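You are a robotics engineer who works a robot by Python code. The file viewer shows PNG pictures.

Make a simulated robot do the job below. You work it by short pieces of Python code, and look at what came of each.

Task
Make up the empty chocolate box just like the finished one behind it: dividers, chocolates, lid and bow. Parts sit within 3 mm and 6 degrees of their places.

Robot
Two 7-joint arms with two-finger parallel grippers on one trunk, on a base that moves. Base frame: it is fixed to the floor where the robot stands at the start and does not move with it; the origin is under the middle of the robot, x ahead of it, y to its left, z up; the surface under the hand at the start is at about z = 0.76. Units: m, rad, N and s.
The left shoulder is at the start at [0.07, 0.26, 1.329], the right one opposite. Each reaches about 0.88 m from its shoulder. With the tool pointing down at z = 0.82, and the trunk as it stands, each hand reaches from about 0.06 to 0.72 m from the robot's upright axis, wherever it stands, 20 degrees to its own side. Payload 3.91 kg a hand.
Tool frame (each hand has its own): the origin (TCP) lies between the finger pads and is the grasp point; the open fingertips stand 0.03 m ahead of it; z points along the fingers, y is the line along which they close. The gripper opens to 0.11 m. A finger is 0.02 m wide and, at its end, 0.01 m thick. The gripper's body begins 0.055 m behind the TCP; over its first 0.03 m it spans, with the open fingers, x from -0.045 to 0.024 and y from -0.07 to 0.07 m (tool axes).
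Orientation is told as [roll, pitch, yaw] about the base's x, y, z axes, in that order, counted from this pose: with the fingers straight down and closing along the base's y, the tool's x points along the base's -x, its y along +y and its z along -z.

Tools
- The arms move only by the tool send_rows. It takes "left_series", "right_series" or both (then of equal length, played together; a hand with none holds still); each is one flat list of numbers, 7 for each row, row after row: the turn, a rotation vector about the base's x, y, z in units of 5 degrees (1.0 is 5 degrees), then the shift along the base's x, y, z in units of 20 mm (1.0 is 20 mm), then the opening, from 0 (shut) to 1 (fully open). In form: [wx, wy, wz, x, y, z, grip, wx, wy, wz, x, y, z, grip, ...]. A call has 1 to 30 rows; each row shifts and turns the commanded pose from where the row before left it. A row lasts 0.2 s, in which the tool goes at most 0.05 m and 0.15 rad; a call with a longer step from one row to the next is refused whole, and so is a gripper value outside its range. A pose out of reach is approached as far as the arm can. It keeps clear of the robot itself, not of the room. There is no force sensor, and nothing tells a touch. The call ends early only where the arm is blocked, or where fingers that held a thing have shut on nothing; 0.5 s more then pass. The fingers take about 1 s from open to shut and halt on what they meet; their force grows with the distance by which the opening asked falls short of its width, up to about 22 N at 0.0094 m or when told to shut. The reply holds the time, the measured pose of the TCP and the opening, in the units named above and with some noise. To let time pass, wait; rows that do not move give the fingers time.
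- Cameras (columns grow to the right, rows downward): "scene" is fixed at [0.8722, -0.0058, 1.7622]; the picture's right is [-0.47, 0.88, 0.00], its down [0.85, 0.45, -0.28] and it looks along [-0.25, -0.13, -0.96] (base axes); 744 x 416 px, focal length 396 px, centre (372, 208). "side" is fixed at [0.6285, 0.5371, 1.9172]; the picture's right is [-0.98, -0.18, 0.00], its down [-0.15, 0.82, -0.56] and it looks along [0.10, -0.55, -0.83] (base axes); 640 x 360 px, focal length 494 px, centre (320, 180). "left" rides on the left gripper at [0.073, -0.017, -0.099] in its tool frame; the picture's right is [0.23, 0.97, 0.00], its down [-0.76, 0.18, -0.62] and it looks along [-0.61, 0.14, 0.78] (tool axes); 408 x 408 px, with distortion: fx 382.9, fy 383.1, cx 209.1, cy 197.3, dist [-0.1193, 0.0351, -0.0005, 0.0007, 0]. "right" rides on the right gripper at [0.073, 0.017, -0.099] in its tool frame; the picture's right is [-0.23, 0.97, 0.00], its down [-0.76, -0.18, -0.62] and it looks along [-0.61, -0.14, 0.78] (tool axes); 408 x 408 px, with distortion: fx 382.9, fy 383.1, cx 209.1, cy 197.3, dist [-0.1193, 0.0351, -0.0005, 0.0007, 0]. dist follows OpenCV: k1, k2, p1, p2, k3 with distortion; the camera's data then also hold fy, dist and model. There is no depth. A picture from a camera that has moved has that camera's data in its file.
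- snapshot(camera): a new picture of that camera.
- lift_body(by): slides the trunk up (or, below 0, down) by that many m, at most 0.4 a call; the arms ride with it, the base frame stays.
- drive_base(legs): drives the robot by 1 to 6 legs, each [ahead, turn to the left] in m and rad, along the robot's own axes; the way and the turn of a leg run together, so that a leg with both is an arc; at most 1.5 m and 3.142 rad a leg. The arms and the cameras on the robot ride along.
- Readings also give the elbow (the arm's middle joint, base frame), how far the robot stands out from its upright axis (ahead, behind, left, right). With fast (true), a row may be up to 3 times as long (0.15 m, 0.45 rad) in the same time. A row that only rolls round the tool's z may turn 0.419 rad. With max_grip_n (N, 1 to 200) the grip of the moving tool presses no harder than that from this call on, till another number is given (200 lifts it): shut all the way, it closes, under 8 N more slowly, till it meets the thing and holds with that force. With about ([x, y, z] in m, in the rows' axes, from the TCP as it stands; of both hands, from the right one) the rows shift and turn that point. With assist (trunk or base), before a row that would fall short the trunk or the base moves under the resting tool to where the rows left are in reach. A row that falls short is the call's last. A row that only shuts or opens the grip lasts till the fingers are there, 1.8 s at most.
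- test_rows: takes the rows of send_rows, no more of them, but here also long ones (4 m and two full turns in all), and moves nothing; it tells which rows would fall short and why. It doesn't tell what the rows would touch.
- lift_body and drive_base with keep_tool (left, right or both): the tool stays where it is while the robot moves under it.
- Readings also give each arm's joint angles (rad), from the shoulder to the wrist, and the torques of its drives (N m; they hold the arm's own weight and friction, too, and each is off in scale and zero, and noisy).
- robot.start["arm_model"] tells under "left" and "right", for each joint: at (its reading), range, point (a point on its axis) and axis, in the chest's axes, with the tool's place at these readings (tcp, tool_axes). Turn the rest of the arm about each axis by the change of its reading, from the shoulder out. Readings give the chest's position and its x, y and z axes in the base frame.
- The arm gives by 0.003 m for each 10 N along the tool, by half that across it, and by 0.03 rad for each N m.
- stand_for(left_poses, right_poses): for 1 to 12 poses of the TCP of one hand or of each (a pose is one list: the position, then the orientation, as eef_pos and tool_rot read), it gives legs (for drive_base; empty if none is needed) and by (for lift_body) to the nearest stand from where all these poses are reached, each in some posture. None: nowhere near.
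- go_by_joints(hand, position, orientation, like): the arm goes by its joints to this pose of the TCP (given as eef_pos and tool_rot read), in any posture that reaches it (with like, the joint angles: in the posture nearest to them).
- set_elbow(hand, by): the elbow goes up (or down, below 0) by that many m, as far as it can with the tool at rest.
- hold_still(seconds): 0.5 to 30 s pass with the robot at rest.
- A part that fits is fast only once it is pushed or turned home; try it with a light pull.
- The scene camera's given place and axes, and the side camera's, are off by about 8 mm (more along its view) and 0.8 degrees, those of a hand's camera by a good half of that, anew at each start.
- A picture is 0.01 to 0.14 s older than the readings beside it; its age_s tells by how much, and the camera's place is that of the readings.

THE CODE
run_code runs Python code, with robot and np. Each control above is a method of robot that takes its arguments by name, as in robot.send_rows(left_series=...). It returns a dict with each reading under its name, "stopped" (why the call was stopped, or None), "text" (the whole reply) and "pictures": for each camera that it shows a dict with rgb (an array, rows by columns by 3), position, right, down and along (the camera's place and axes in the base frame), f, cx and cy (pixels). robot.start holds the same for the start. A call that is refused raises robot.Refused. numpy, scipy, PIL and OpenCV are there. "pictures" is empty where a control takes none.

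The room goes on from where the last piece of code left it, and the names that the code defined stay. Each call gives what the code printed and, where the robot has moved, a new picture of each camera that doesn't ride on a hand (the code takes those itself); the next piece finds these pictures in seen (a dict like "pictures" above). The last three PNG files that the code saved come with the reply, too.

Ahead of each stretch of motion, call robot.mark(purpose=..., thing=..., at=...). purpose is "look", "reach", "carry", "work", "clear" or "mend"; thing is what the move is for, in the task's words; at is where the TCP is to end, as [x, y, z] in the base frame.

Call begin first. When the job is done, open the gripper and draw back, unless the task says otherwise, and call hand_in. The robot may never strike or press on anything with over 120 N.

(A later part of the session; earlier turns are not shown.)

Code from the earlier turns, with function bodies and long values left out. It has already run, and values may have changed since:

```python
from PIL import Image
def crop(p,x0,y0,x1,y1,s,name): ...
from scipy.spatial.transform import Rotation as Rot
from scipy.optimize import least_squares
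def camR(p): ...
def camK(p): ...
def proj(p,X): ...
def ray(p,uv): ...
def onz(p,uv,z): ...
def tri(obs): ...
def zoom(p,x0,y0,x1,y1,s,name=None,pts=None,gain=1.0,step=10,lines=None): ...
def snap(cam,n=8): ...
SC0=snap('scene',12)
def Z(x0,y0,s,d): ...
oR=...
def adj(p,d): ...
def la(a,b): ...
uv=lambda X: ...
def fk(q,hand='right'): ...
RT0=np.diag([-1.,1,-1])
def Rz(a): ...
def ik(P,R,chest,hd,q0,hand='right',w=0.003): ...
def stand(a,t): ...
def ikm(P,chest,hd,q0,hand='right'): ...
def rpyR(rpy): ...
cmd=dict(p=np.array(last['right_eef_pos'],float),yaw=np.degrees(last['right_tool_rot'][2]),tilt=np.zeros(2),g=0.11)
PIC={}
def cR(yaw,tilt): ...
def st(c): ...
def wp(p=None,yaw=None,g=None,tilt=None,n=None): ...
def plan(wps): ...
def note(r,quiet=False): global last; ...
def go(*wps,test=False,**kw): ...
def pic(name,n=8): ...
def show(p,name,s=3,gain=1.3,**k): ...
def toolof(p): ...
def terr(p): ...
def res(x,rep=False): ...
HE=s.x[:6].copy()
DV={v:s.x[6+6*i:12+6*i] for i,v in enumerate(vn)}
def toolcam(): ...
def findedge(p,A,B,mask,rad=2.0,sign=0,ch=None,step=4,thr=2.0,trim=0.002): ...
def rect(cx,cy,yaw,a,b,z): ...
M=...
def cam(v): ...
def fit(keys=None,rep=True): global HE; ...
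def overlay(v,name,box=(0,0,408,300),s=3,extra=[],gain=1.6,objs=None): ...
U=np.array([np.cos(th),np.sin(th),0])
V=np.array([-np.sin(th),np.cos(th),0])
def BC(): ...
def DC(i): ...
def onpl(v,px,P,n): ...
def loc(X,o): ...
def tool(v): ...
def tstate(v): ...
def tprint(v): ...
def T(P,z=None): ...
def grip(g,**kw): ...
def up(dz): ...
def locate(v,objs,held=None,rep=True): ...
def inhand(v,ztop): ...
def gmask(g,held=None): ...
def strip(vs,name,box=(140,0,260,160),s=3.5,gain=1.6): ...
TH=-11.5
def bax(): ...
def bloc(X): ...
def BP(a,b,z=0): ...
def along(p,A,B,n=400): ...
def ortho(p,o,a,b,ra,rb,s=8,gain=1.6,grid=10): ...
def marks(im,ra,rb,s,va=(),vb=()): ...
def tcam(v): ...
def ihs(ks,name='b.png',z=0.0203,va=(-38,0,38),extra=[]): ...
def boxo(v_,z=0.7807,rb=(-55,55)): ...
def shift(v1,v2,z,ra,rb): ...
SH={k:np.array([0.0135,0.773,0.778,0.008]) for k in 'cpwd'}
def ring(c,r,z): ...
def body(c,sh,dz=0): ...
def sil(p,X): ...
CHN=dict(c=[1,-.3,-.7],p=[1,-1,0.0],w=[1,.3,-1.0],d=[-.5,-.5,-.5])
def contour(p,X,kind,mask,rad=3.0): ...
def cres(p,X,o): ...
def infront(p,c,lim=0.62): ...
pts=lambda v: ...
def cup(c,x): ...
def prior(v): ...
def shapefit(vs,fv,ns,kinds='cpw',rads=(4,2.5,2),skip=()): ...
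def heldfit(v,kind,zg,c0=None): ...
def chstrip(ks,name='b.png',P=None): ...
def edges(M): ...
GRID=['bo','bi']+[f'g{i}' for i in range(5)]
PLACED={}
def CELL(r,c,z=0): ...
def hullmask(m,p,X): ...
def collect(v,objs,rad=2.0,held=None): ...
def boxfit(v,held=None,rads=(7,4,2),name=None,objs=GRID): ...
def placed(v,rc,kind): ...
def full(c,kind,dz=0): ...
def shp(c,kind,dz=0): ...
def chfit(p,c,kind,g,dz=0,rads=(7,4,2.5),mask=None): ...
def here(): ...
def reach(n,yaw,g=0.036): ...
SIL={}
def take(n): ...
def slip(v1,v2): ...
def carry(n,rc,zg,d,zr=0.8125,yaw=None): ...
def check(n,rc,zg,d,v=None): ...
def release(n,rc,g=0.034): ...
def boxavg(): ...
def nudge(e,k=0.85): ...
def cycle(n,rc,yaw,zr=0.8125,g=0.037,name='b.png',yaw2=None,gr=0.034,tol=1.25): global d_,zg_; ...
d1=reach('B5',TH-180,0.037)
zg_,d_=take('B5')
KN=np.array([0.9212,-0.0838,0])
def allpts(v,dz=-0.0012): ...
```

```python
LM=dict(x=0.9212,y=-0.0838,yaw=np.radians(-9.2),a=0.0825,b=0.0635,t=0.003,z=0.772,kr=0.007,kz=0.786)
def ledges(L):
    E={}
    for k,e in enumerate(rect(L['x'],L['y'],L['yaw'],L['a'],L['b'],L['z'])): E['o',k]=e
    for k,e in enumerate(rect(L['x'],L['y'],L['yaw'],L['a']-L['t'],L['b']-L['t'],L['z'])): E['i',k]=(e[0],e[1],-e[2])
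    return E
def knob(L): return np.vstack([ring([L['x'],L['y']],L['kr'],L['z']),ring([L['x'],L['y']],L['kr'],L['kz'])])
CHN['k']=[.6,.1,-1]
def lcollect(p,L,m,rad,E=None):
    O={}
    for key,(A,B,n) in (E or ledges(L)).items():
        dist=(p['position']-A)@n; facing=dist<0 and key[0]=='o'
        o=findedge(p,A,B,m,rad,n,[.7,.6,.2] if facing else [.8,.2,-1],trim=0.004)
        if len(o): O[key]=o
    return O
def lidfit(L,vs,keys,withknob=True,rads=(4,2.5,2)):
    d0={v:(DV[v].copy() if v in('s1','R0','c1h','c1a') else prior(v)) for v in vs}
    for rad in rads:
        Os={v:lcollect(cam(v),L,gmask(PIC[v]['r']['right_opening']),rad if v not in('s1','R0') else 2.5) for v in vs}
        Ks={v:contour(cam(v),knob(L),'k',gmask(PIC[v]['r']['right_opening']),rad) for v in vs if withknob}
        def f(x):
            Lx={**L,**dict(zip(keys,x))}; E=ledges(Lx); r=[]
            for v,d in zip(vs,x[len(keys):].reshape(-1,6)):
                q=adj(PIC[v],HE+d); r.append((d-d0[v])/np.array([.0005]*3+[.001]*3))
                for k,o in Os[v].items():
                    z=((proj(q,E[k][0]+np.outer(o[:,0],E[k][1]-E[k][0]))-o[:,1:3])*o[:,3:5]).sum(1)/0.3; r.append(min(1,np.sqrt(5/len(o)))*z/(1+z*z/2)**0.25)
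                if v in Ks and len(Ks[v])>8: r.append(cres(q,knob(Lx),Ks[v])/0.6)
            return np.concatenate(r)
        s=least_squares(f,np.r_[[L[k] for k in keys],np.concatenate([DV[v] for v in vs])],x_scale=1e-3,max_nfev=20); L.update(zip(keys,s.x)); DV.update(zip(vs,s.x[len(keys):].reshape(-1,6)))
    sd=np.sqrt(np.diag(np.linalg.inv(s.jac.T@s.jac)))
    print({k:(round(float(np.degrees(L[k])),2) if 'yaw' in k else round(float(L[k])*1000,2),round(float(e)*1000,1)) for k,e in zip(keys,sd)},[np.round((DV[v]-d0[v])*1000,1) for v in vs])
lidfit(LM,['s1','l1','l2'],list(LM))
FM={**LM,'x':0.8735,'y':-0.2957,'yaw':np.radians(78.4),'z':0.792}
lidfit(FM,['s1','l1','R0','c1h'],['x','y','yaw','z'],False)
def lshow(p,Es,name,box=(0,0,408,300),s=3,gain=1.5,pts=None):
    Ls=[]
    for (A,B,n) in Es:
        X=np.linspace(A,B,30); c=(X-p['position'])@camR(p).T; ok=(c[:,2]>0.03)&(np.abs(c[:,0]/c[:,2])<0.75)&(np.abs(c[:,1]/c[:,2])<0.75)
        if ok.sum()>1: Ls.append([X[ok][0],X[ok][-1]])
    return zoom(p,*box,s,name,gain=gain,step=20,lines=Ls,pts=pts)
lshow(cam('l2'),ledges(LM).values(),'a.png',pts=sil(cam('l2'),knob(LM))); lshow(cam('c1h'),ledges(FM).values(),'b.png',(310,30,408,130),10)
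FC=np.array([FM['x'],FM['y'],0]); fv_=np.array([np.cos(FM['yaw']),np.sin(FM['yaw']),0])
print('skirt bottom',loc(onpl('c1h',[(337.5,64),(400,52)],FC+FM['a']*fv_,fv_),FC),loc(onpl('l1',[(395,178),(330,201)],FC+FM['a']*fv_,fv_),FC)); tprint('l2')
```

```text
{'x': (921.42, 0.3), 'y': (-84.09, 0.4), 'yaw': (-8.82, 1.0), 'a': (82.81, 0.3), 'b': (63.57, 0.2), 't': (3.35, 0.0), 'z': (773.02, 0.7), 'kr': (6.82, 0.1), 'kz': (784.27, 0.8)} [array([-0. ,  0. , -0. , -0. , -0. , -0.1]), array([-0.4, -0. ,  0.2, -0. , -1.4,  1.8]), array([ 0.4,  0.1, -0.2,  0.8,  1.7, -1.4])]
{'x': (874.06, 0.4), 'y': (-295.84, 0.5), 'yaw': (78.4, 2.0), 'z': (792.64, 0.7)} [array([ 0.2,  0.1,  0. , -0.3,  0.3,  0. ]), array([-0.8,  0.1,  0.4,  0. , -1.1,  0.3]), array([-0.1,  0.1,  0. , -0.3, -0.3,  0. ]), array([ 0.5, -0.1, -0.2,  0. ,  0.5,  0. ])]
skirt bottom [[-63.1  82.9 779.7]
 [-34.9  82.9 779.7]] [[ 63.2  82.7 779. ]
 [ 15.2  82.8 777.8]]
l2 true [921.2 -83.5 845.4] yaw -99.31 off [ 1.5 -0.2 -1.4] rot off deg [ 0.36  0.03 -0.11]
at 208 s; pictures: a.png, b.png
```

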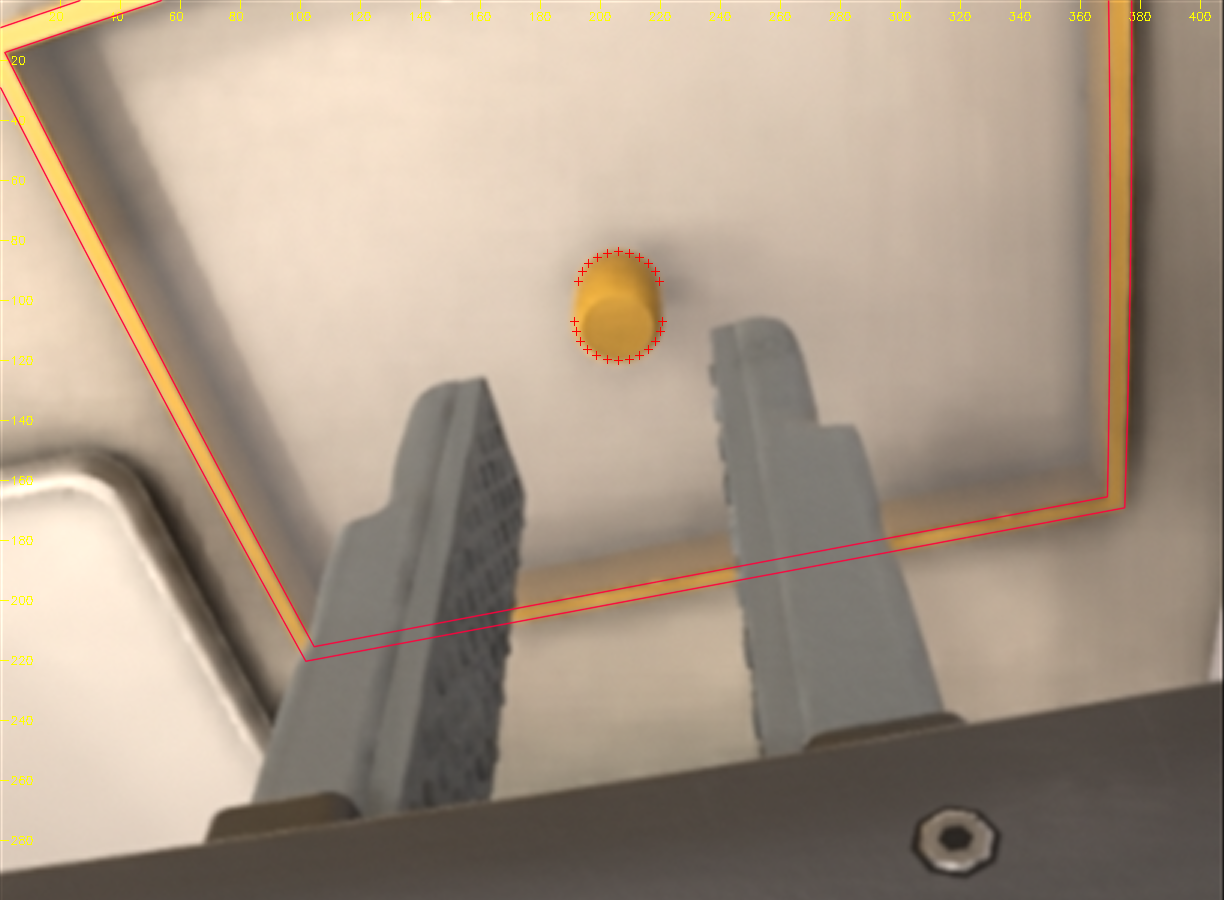

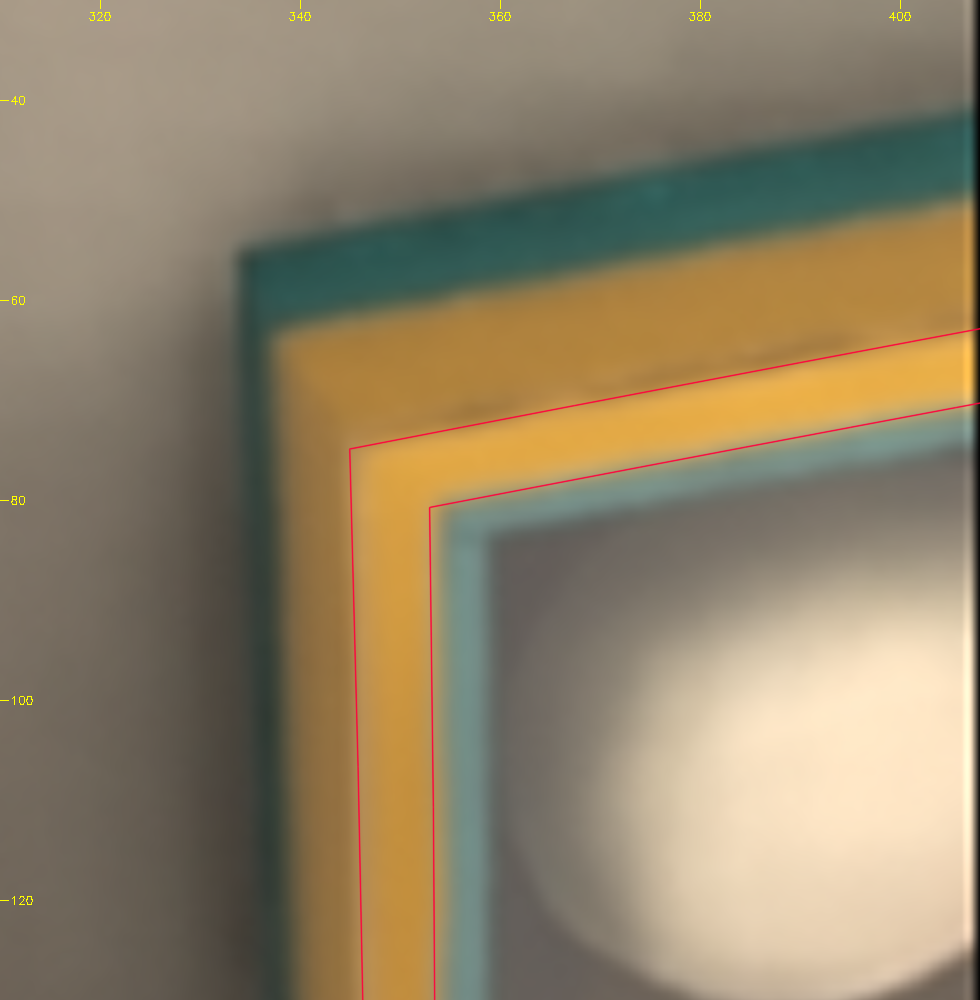

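```python
KN=np.array([LM['x'],LM['y'],0]); OFF=np.array([0.0015,-0.0004,-0.0013]); LY=np.degrees(LM['yaw'])
go(wp(T(KN,0.822),LY-90,n=2),wp(T(KN,0.806),n=4),wp(n=1))
pic('l3'); DV['l3']=prior('l3'); L3=dict(LM); lidfit(L3,['l3'],['x','y','yaw'],rads=(6,3,2)); tprint('l3'); P,Rt=tool('l3'); d=Rt.T@(np.array([L3['x'],L3['y'],L3['z']])-P); print(d*1000)
assert np.abs(d[:2]).max()<0.002
grip(0,max_grip_n=200)
pic('l4'); DV['l4']=prior('l4'); L4=dict(L3); lidfit(L4,['l4'],['x','y','yaw'],rads=(6,3,2)); tprint('l4'); P,Rt=tool('l4'); d=Rt.T@(np.array([L4['x'],L4['y'],L4['z']])-P); print(d*1000)
_=lshow(cam('l4'),ledges(L4).values(),'a.png',pts=sil(cam('l4'),knob(L4)))
```

```text
t 209.1 pos [0.921, -0.0849, 0.8072] err mm [ 1.1 -1.2 -0.1] rot err mrad [-3. -3. -2.] open 0.0279 stopped None 
   q [1.187, 0.276, 2.009, 0.695, 1.077, 0.002, -0.456] tau [21.06, 4.84, -2.84, -0.78, 0.05, -0.22, -0.12] elbow [0.7161 0.1557 1.184 ] chest z 1.3293
{'x': (921.18, 0.5), 'y': (-84.58, 0.5), 'yaw': (-9.05, 1.3)} [array([-0. , -0.1,  0.1,  0.2,  0.2,  0.2])]
l3 true [920.9 -84.3 806.5] yaw -98.92 off [ 1.  -0.6 -0.8] rot off deg [-0.14 -0.17 -0.11]
[-0.17866515  0.23953785 33.51318516]
t 209.8 pos [0.9211, -0.0851, 0.8068] err mm [ 1.2 -1.4 -0.5] rot err mrad [-3. -3. -2.] open 0.013 stopped None 
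   q [1.185, 0.278, 2.009, 0.691, 1.077, 0.003, -0.454] tau [21.19, 4.35, -2.91, -1.17, 0.04, -0.15, -0.12] elbow [0.7171 0.1544 1.1845] chest z 1.3293
{'x': (921.16, 0.5), 'y': (-84.44, 0.5), 'yaw': (-9.06, 1.4)} [array([-0. , -0.1,  0.2,  0.3,  0.3,  0.2])]
l4 true [921.  -84.4 806.2] yaw -98.93 off [ 1.1 -0.7 -1.1] rot off deg [-0.14 -0.17 -0.11]
[ 0.02515268  0.08501658 33.21301463]
at 210 s; pictures: scene, side, a.png
```

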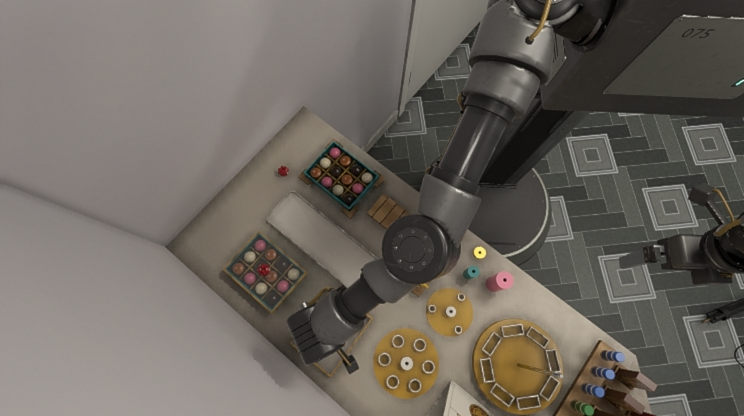

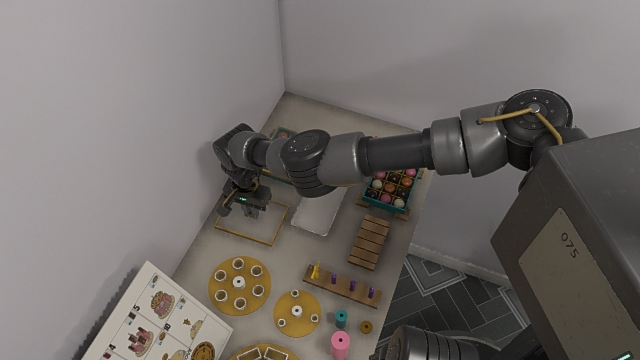

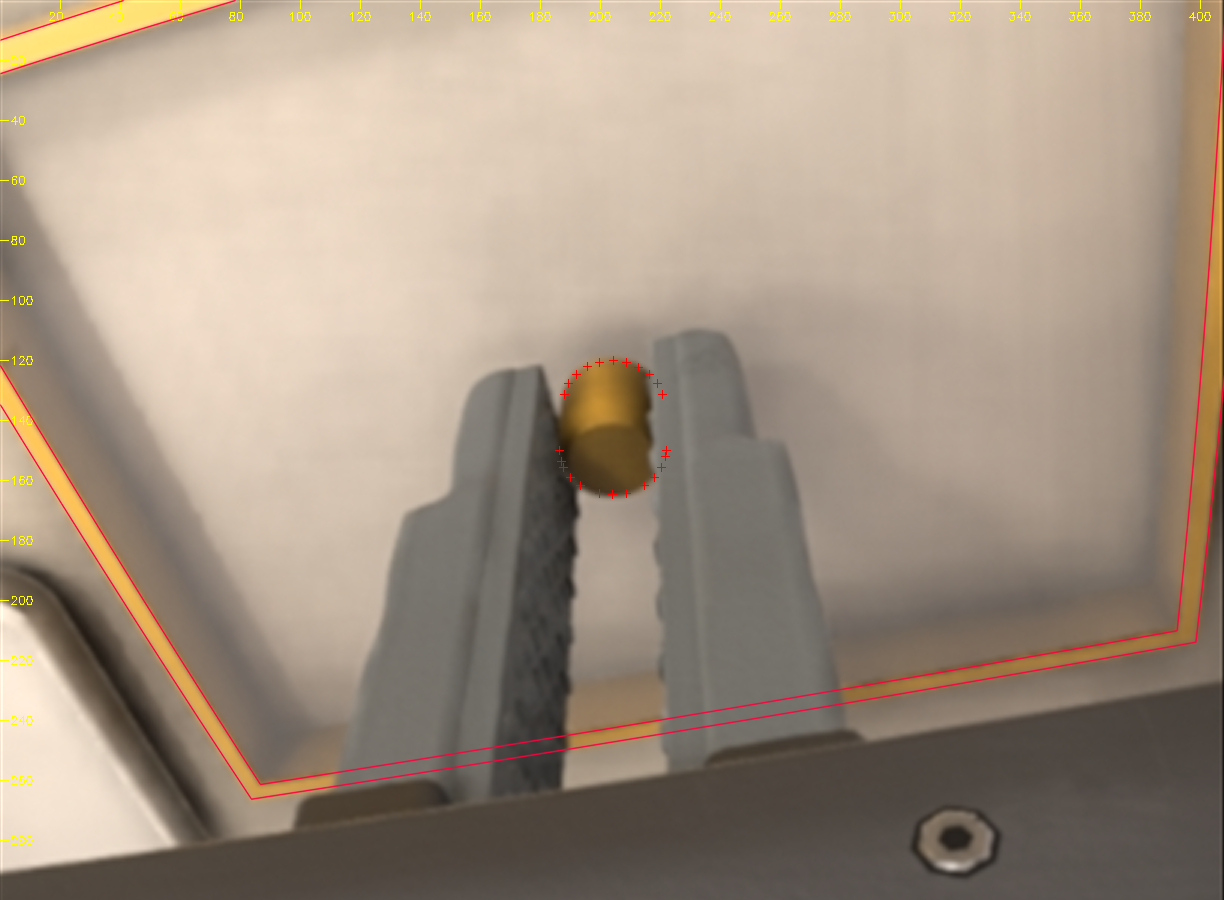

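```python
M.update(bx=0.5644,by=-0.2534,byaw=np.radians(-11.62)); S=BC(); P0=here(); y1=-11.62-180+0.13; y0=cmd['yaw']
robot.mark(purpose='carry',thing='lid',at=(S+[0,0,0.826]).tolist())
go(wp(up(0.008),n=2),wp(T(P0-0.008*U,0.845),n=3),wp(T(0.5*(P0+S),0.872),0.5*(y0+y1),n=8),wp(T(S,0.852),y1,n=8),wp(T(S,0.8395),n=4),wp(n=1))
pic('l5',10); DV['l5']=prior('l5'); tprint('l5')
def lid6(v,x0,rads=(6,3,2)):
    """lid pose in the tool frame: shift of its top's centre and turn"""
    tc=tcam(v); m=gmask(PIC[v]['r']['right_opening']); L0={**LM,'x':0,'y':0,'yaw':np.pi/2,'z':0,'kz':LM['kz']-LM['z']}; E0=ledges(L0); K0=knob(L0); x=np.array(x0,float)
    def tf(x):
        R=Rot.from_rotvec(x[3:]).as_matrix()@RT0; return {k:(R@a+x[:3],R@b+x[:3],R@n) for k,(a,b,n) in E0.items()},K0@R.T+x[:3]
    for rad in rads:
        E,K=tf(x); Os=lcollect(tc,None,m,rad,E); Ko=contour(tc,K,'k',m,rad)
        def f(x):
            E,K=tf(x); r=[]
            for k,o in Os.items():
                z=((proj(tc,E[k][0]+np.outer(o[:,0],E[k][1]-E[k][0]))-o[:,1:3])*o[:,3:5]).sum(1)/0.3; r.append(min(1,np.sqrt(5/len(o)))*z/(1+z*z/2)**0.25)
            if len(Ko): r.append(cres(tc,K,Ko)/0.6)
            return np.concatenate(r)
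        x=least_squares(f,x,x_scale=1e-3).x
    print('  lid in hand',np.round(x[:3]*1000,2),np.round(np.degrees(x[3:]),2),{k[0]+str(k[1]):len(o) for k,o in Os.items()}); return x,tf(x)[0]
x4,_=lid6('l4',[0,0,0.0332,0,0,0]); x5,E5=lid6('l5',x4)
lshow(tcam('l5'),E5.values(),'a.png'); _=overlay('l5','b.png',objs=['bo','bi']+GRID)
```

```text
t 215.4 pos [0.564, -0.2539, 0.8392] err mm [ 1.1 -0.9 -1.6] rot err mrad [-2. -3. -1.] open 0.013 stopped None 
   q [1.127, 0.552, 2.325, 1.962, 1.236, -0.541, -0.349] tau [9.81, 6.91, -4.53, 3.82, 0.01, -0.02, -0.07] elbow [0.7277 0.0534 1.1755] chest z 1.3297
l5 true [ 563.9 -253.2  839.5] yaw -191.66 off [ 1.  -0.2 -1.3] rot off deg [-0.09 -0.21 -0.17]
  lid in hand [ 0.05  0.07 33.28] [ 0.22 -0.    0.1 ] {'o0': 29, 'o1': 8, 'o2': 4, 'o3': 32, 'i0': 26, 'i1': 25, 'i2': 10, 'i3': 34}
  lid in hand [ 0.12  0.06 33.2 ] [0.18 0.15 0.17] {'o0': 29, 'o1': 8, 'o3': 32, 'i0': 27, 'i1': 24, 'i2': 10, 'i3': 34}
Traceback (most recent call last):
  File "code69", line 22, in <module>
    lshow(tcam('l5'),E5.values(),'a.png'); _=overlay('l5','b.png',objs=['bo','bi']+GRID)
    ~~~~~^^^^^^^^^^^^^^^^^^^^^^^^^^^^^^^^
  File "code67", line 41, in lshow
    return zoom(p,*box,s,name,gain=gain,step=20,lines=Ls,pts=pts)
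  File "code2", line 41, in zoom
    a=np.clip(p.get('f32',p['rgb'])*gain,0,255).astype(np.float32)
                          ~^^^^^^^
KeyError: 'rgb'
at 215 s; pictures: scene, side
```

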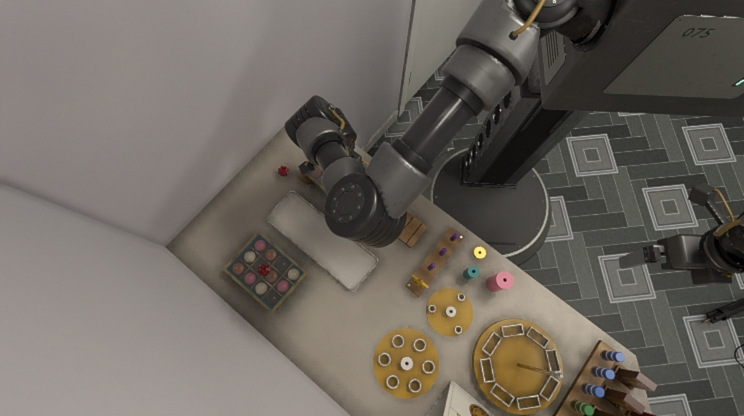

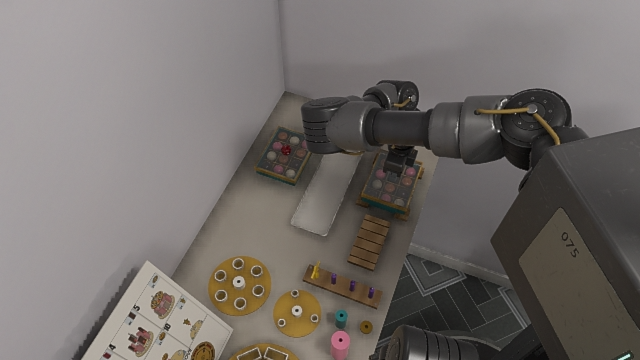

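```python
def tcam(v): tc=toolcam(); tc['f32']=PIC[v]['f32']; tc['rgb']=PIC[v]['rgb']; return tc
HK=np.vstack([ring([0,0],0.008,0.02),ring([0,0],0.008,0.034)])
def lidrel(v,name='a.png'):
    x,E=lid6(v,x4); boxfit(v,HK,rads=(3,2,2),objs=GRID[1:]); P,Rt=tool(v); R=Rt@Rot.from_rotvec(x[3:]).as_matrix(); c=P+Rt@x[:3]
    e=np.degrees(Rot.from_matrix(R@RT0@Rz(np.degrees(M['byaw'])-180).T).as_rotvec()); b=bloc(c+0.013*R[:,2])[0]
    print('  lid foot in box',b,'top z',round(c[2]*1000,1),'rot',np.round(e,2))
    if name: overlay(v,name,gain=1.5)
    return b,e
b,e=lidrel('l5'); show(PIC['l5'],'b.png',gain=1.5)
```

```text
lid in hand [ 0.12  0.06 33.2 ] [0.18 0.15 0.17] {'o0': 29, 'o1': 8, 'o3': 32, 'i0': 27, 'i1': 24, 'i2': 10, 'i3': 34}
   l5 387 med 0.42 box [ 564.5 -253.7] -11.76 off [ 1.  -0.2 -1.7] tool in box [ -0.8   0.4 839.1] yaw rel -179.9
  lid foot in box [ -0.4   0.4 792.9] top z 805.9 rot [ 0.1  -0.39 -0.07]
at 215 s; pictures: a.png, b.png
```

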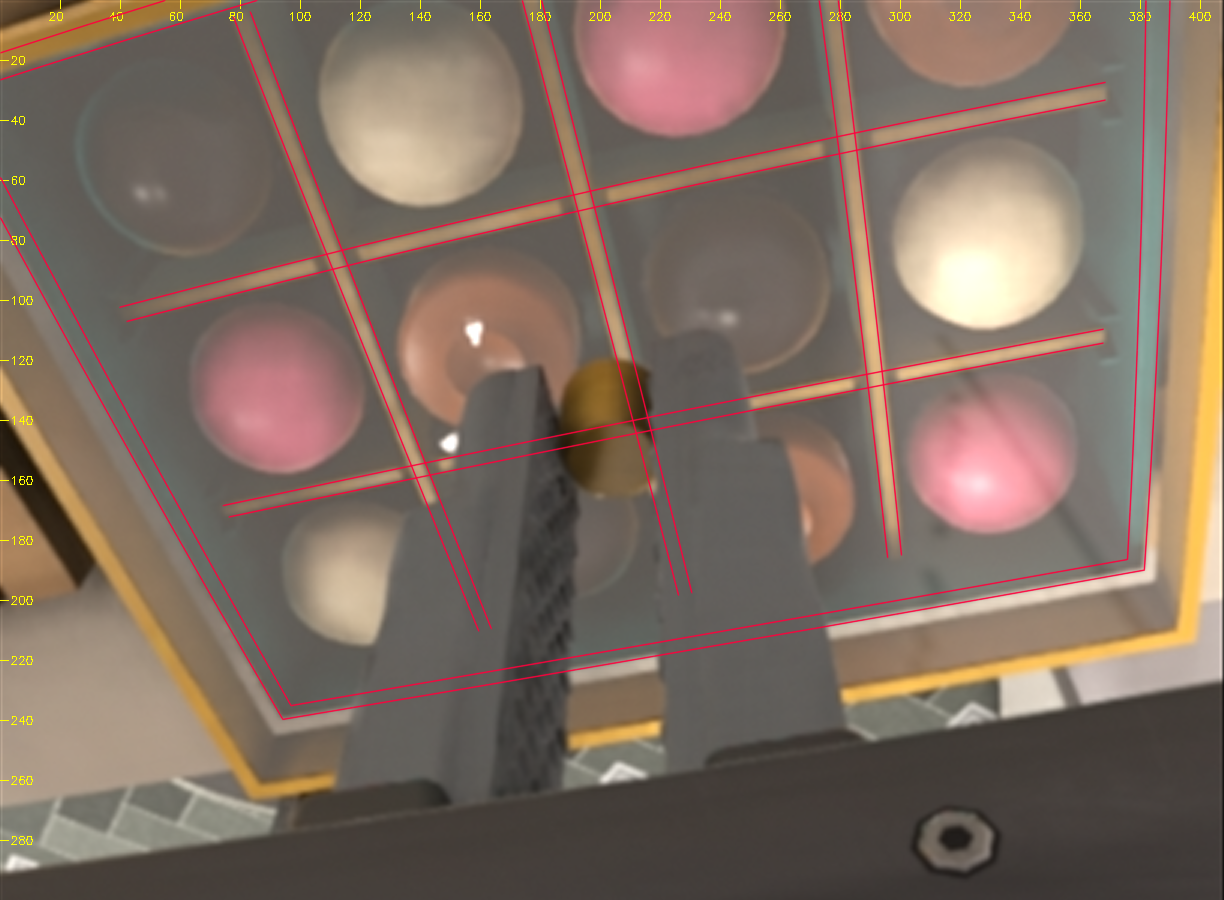

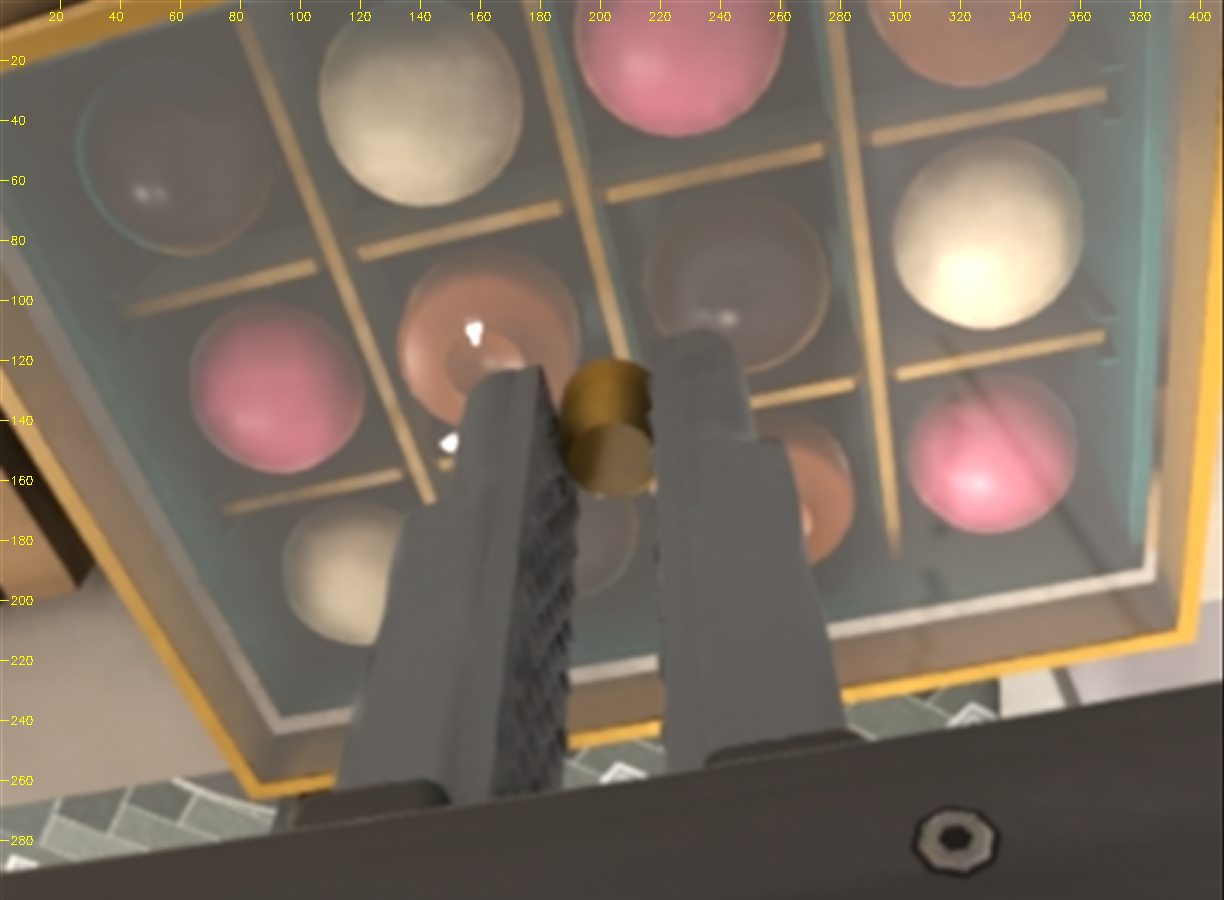

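```python
c=0.0003*U-0.0006*V
go(wp(up(-0.0015)+c,n=2),wp(up(-0.0055)+c,n=3))
pic('l6',8); b,e=lidrel('l6',None); show(PIC['l6'],'b.png',gain=1.5)
```

```text
t 216.7 pos [0.565, -0.2534, 0.8344] err mm [ 1.9  0.2 -0.9] rot err mrad [-2. -3. -1.] open 0.013 stopped None 
   q [1.115, 0.548, 2.337, 1.944, 1.225, -0.546, -0.332] tau [9.09, 6.85, -4.22, 3.09, -0.11, -0.24, -0.07] elbow [0.7227 0.0549 1.1704] chest z 1.3297
  lid in hand [ 0.11  0.03 33.22] [0.16 0.16 0.16] {'o0': 29, 'o1': 8, 'o3': 32, 'i0': 27, 'i1': 24, 'i2': 10, 'i3': 34}
   l6 385 med 0.38 box [ 564.9 -253.8] -11.49 off [ 0.9  0.2 -1.5] tool in box [ -1.    0.2 833.8] yaw rel -180.09
  lid foot in box [ -0.7   0.1 787.6] top z 800.6 rot [ 0.04 -0.29 -0.25]
at 217 s; pictures: scene, side, b.png
```

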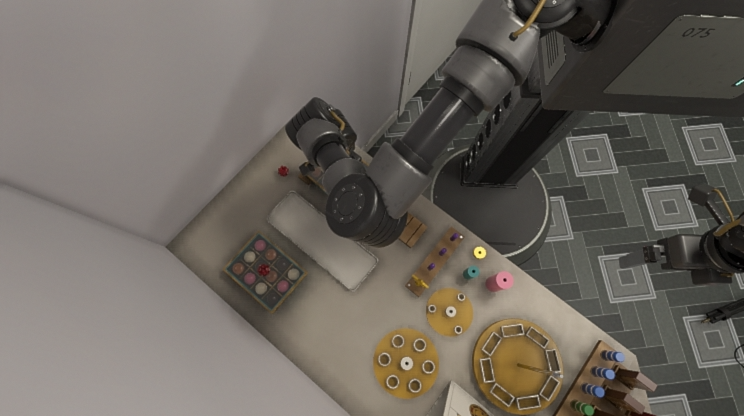

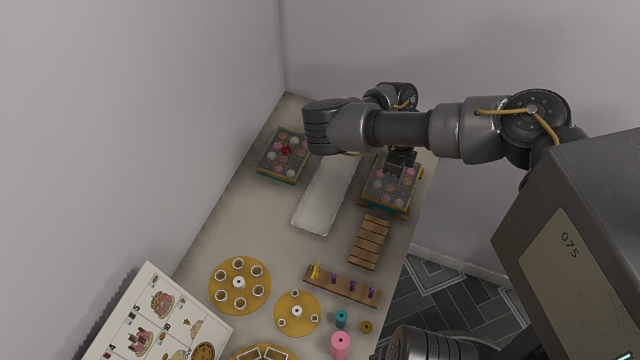

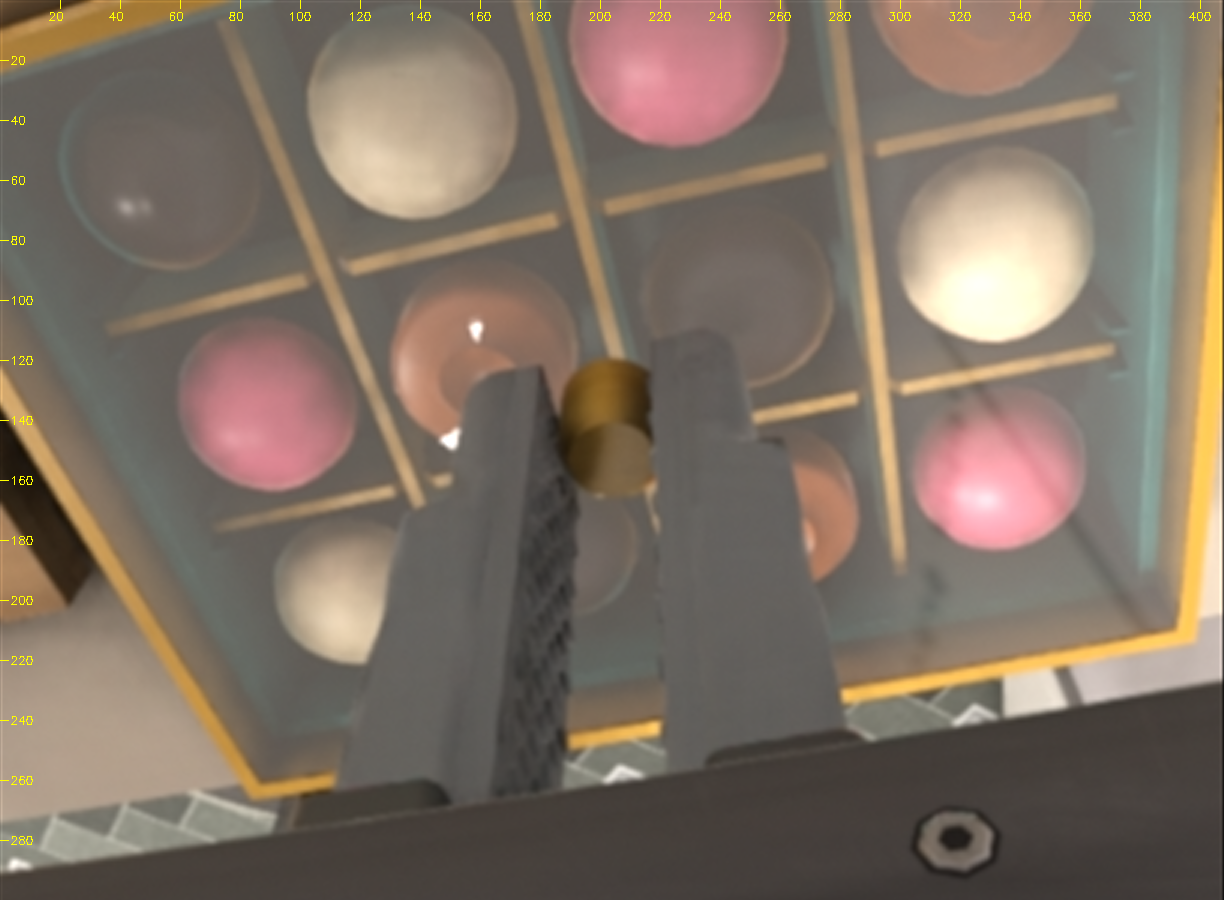

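```python
robot.mark(purpose='work',thing='lid',at=(S+[0,0,0.8255]).tolist())
go(wp(up(-0.0105)+0.0003*U,n=6),wp(n=1))
pic('l7',8); b,e=lidrel('l7',None); show(PIC['l7'],'b.png',gain=1.5)
```

```text
t 218.2 pos [0.5636, -0.2546, 0.8244] err mm [ 0.2 -0.9 -0.4] rot err mrad [-1. -1. -1.] open 0.013 stopped None 
   q [1.094, 0.541, 2.354, 1.913, 1.206, -0.555, -0.298] tau [9.42, 6.44, -3.76, 3.23, -0.01, -0.17, -0.03] elbow [0.7206 0.0538 1.1671] chest z 1.3298
  lid in hand [ 0.07  0.06 33.33] [ 0.16 -0.06  0.18] {'o0': 29, 'o1': 8, 'o3': 32, 'i0': 27, 'i1': 25, 'i2': 10, 'i3': 34}
   l7 410 med 0.38 box [ 564.8 -253.9] -11.48 off [ 0.3 -0.6 -0.3] tool in box [ -1.   -0.7 824.5] yaw rel -180.11
  lid foot in box [ -1.   -0.8 778.1] top z 791.1 rot [ 0.04  0.06 -0.28]
at 218 s; pictures: scene, side, b.png
```

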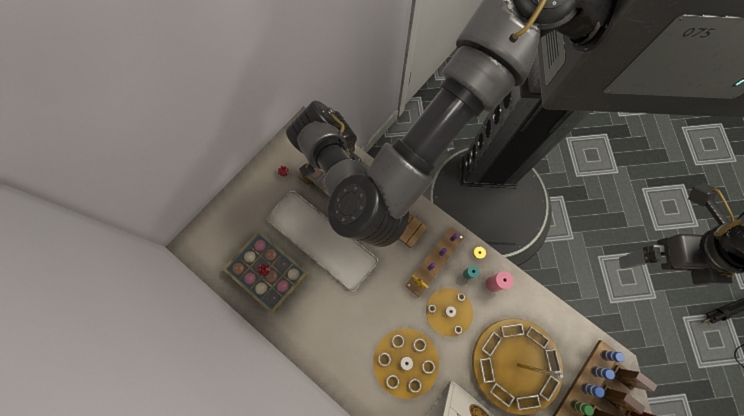

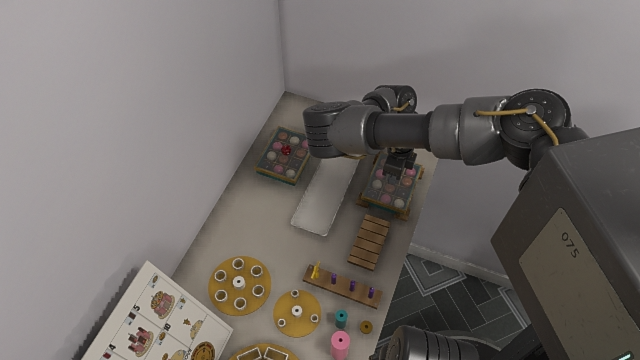

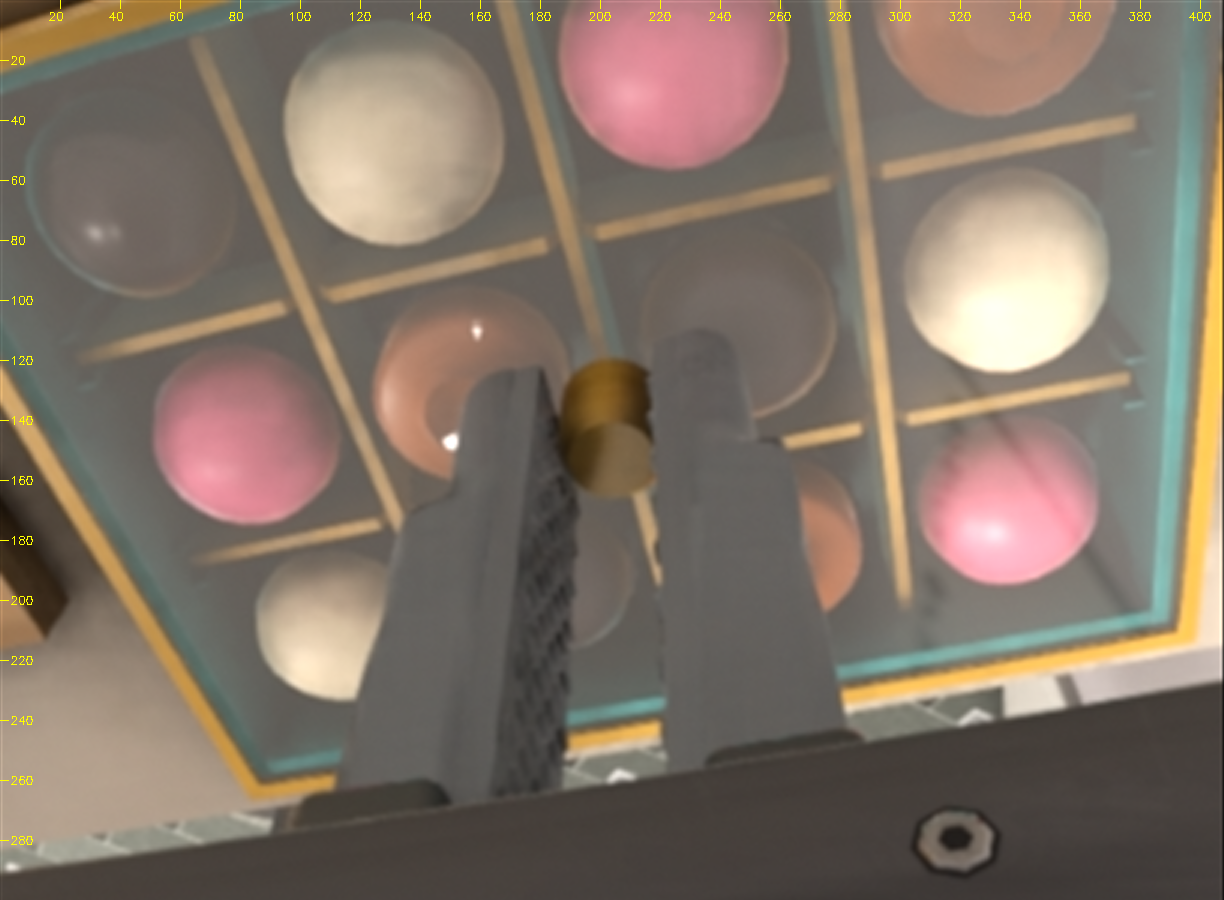

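```python
go(wp(up(-0.003)+0.0006*U+0.0005*V,n=3),wp(n=1))
pic('l8',8); b,e=lidrel('l8',None)
```

```text
t 219.2 pos [0.5636, -0.2546, 0.8241] err mm [-0.5 -1.3  2.3] rot err mrad [-3. -0. -1.] open 0.013 stopped None 
   q [1.093, 0.539, 2.356, 1.909, 1.204, -0.553, -0.293] tau [9.22, 4.42, -2.22, 1.38, 0.12, -0.25, -0.02] elbow [0.7206 0.0538 1.1671] chest z 1.3313
  lid in hand [ 0.06  0.06 33.33] [ 0.18 -0.09  0.17] {'o0': 29, 'o1': 8, 'o3': 32, 'i0': 27, 'i1': 25, 'i2': 10, 'i3': 34}
   l8 411 med 0.42 box [ 564.9 -253.7] -11.48 off [-0.2 -0.8  2.6] tool in box [ -1.   -0.6 824.4] yaw rel -180.11
  lid foot in box [ -1.   -0.8 778.1] top z 791.1 rot [ 0.01  0.11 -0.29]
at 219 s; pictures: scene, side
```

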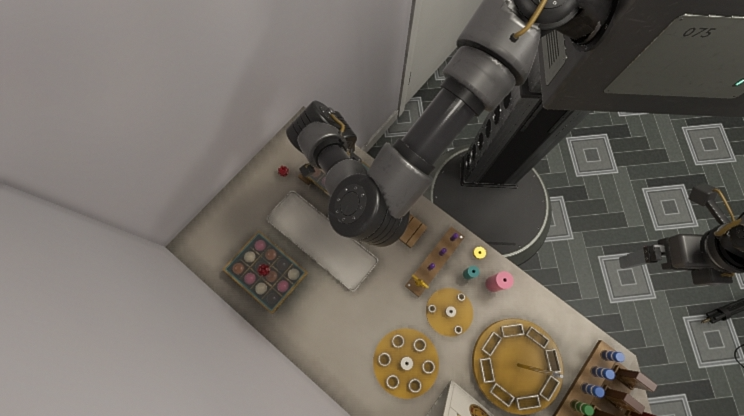

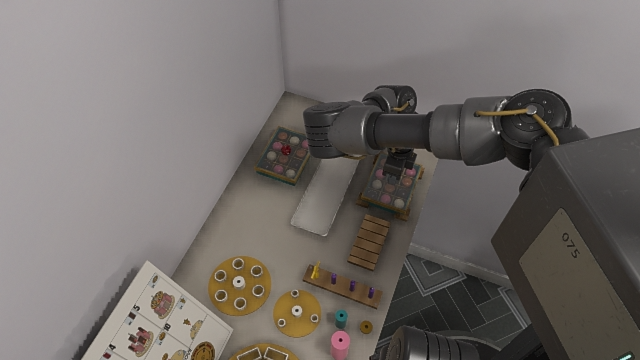

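```python
robot.mark(purpose='clear',thing='lid',at=(S+[0,0,0.85]).tolist())
go(wp(up(0.004),n=2)); grip(0.028)
pic('l9',8); b,e=lidrel('l9',None)
BW=np.array([0.6228,-0.4022,0])
print(onz(cam('R0'),oR['bow'],0.770))
robot.mark(purpose='reach',thing='bow',at=(BW+[0,0,0.795]).tolist())
P0=here()
go(wp(up(0.022),n=2),wp(T(0.45*P0+0.55*BW,0.862),-140,g=0.042,n=7)); pic('b1'); DV['b1']=prior('b1'); show(PIC['b1'],'a.png',gain=1.4)
go(wp(T(BW,0.84),TH-90,n=6),wp(n=1)); pic('b2'); DV['b2']=prior('b2'); show(PIC['b2'],'b.png',gain=1.4)
```

```text
t 219.8 pos [0.563, -0.2532, 0.8257] err mm [-1.1  0.1 -0.1] rot err mrad [-3. -0. -1.] open 0.013 stopped None 
   q [1.096, 0.539, 2.353, 1.915, 1.206, -0.555, -0.297] tau [10.4, 6.72, -3.76, 3.45, 0.3, -0.33, -0.11] elbow [0.72   0.0561 1.1676] chest z 1.3293
t 220.5 pos [0.565, -0.2539, 0.8253] err mm [ 0.9 -0.6 -0.5] rot err mrad [-1. -1. -1.] open 0.0276 stopped None 
   q [1.096, 0.538, 2.353, 1.915, 1.206, -0.555, -0.293] tau [8.72, 7.1, -3.8, 3.08, -0.1, -0.06, 0.0] elbow [0.722  0.0542 1.1657] chest z 1.3294
  lid in hand [-0.36  0.3  32.94] [0.29 0.13 0.3 ] {'o0': 30, 'o1': 8, 'o3': 30, 'i0': 29, 'i1': 23, 'i2': 10, 'i3': 32}
   l9 401 med 0.39 box [ 564.7 -253.6] -11.54 off [ 0.8 -0.3 -1.1] tool in box [  0.2  -0.  824.7] yaw rel -180.06
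  lid foot in box [ -0.1  -0.3 778.7] top z 791.7 rot [ 0.18 -0.24 -0.36]
[[ 0.62310699 -0.40124883  0.77      ]]
t 223.8 pos [0.5969, -0.3353, 0.8601] err mm [ 1.4 -0.3 -3.2] rot err mrad [ 5.  3. -2.] open 0.0416 stopped None 
   q [1.168, 0.712, 2.225, 1.721, 1.236, -0.351, -1.157] tau [8.57, 7.68, -4.55, 2.02, -0.06, -0.25, -0.05] elbow [ 0.7301 -0.0036  1.2062] chest z 1.3293
t 225.8 pos [0.6227, -0.4018, 0.8405] err mm [ 1.4  0.  -0.8] rot err mrad [ 5.  2. -1.] open 0.0416 stopped None 
   q [0.988, 0.794, 2.22, 1.333, 1.276, -0.332, -1.566] tau [6.98, 12.12, -4.56, 1.51, -0.04, 0.02, -0.07] elbow [ 0.7102 -0.0465  1.1787] chest z 1.3292
at 226 s; pictures: scene, side, a.png, b.png
```

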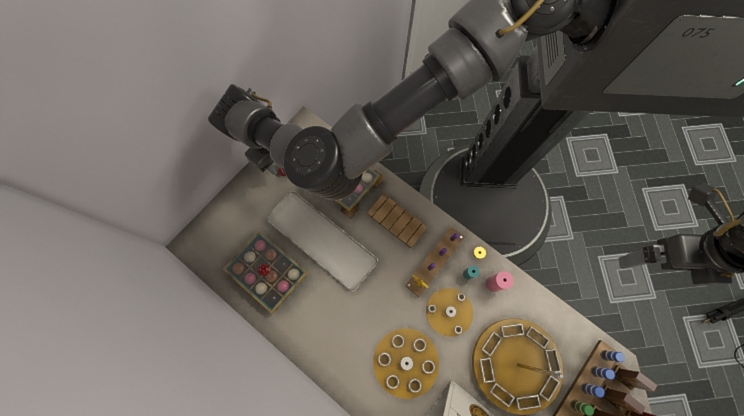

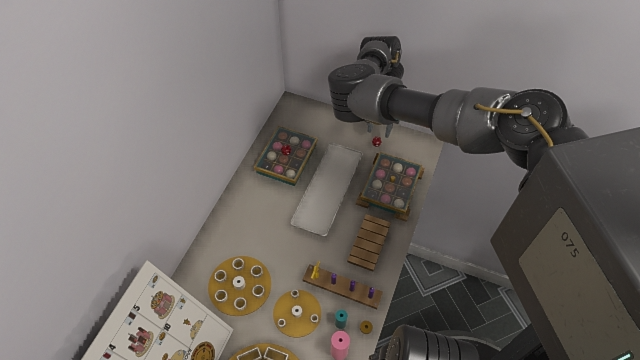

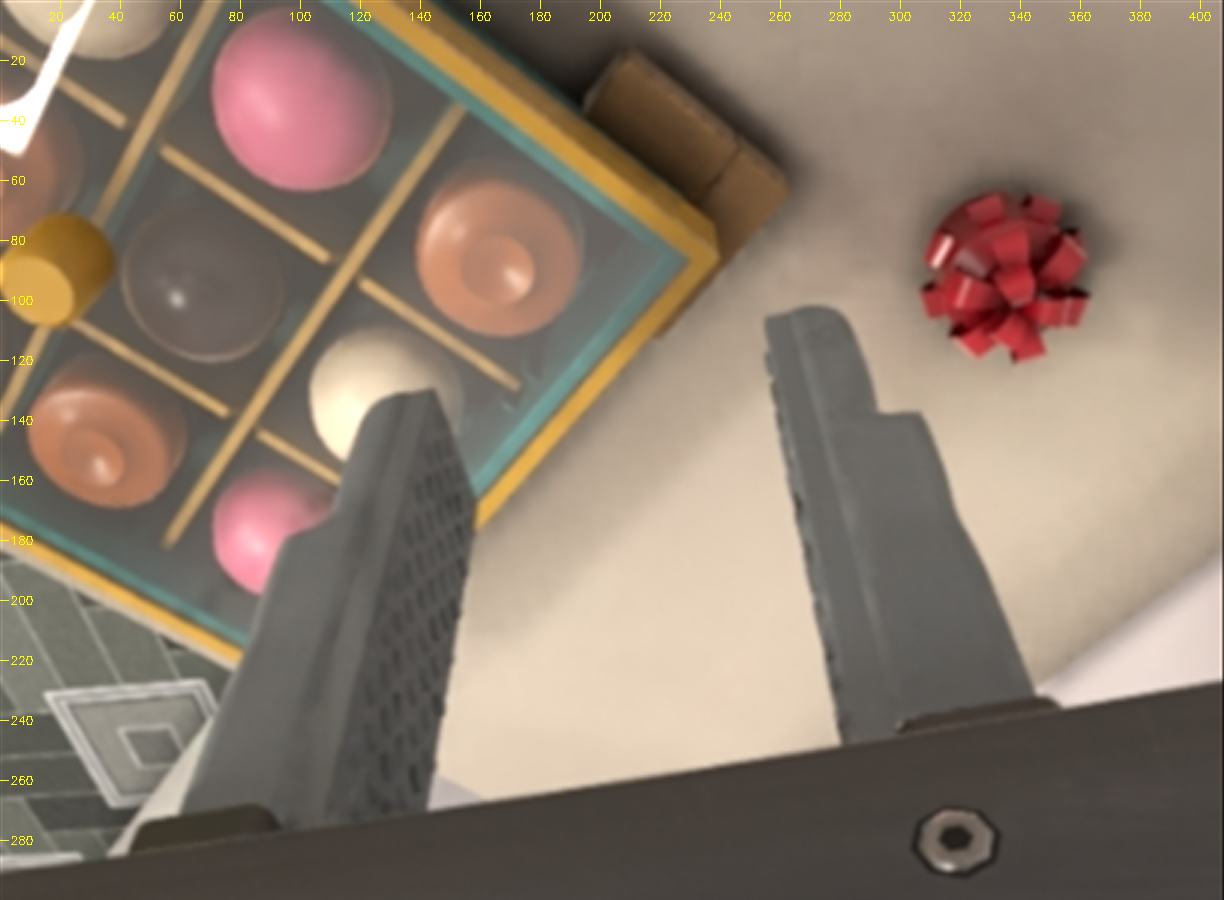

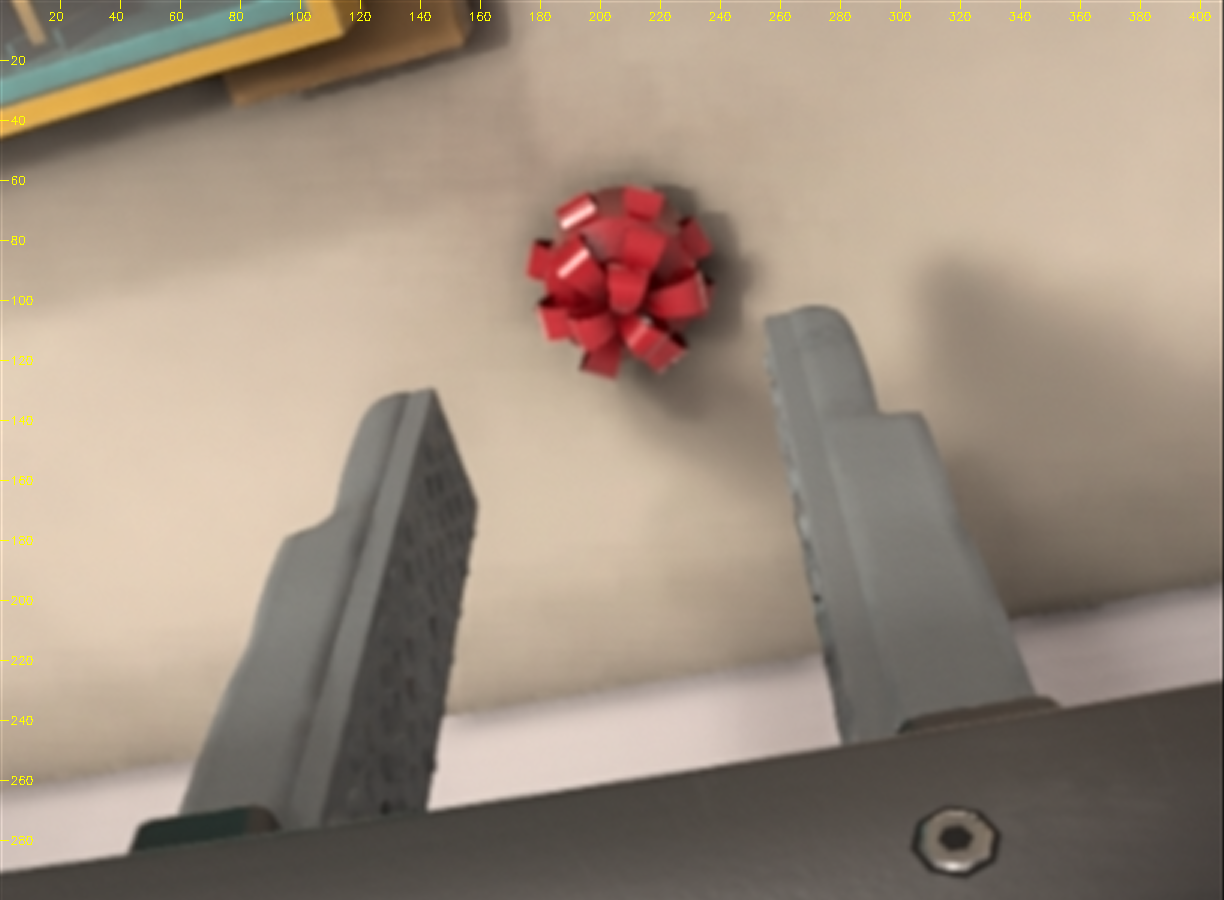

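```python
a=np.hstack([zoom(PIC['b1'],295,52,375,132,8,gain=1.6),zoom(PIC['b2'],167,52,247,132,8,gain=1.6)]); Image.fromarray(a).save('a.png')
SC1=snap('scene',30); SD1=snap('side',30)
SCb=adj(SC1,DV['SC']); SDb=adj(SD1,DV['SD']); SC0b=adj(SC0,DV['SC'])
r_=(-20,20)
def o_(p,c,z): return ortho(p,np.r_[c[:2],z],V,U,r_,r_,8,gain=1.7)
top=np.hstack([o_(cam('b2'),BW,0.772),o_(cam('R0'),BW,0.772),o_(SC0b,BW,0.769),o_(SDb,BW,0.769)])
bot=np.hstack([o_(cam('b1'),BW,0.772),o_(cam('R0'),FC,0.804),o_(SCb,FC,0.801),o_(SDb,FC,0.801)])
Image.fromarray(np.vstack([top,bot])).save('b.png')
for v in PIC:
    if PIC[v]['cam']=='right':
        x=(FC+[0,0,0.805]-cam(v)['position'])@camR(cam(v)).T; q=proj(cam(v),FC+[0,0,0.805])[0]
        if x[2]>0 and np.abs(x[:2]/x[2]).max()<0.6 and q[1]<290-0.155*q[0]: print(v,q,x[2])
```

```text
R0 [287.16231677 241.88543854] 0.5785639858427355
at 226 s; pictures: a.png, b.png
```

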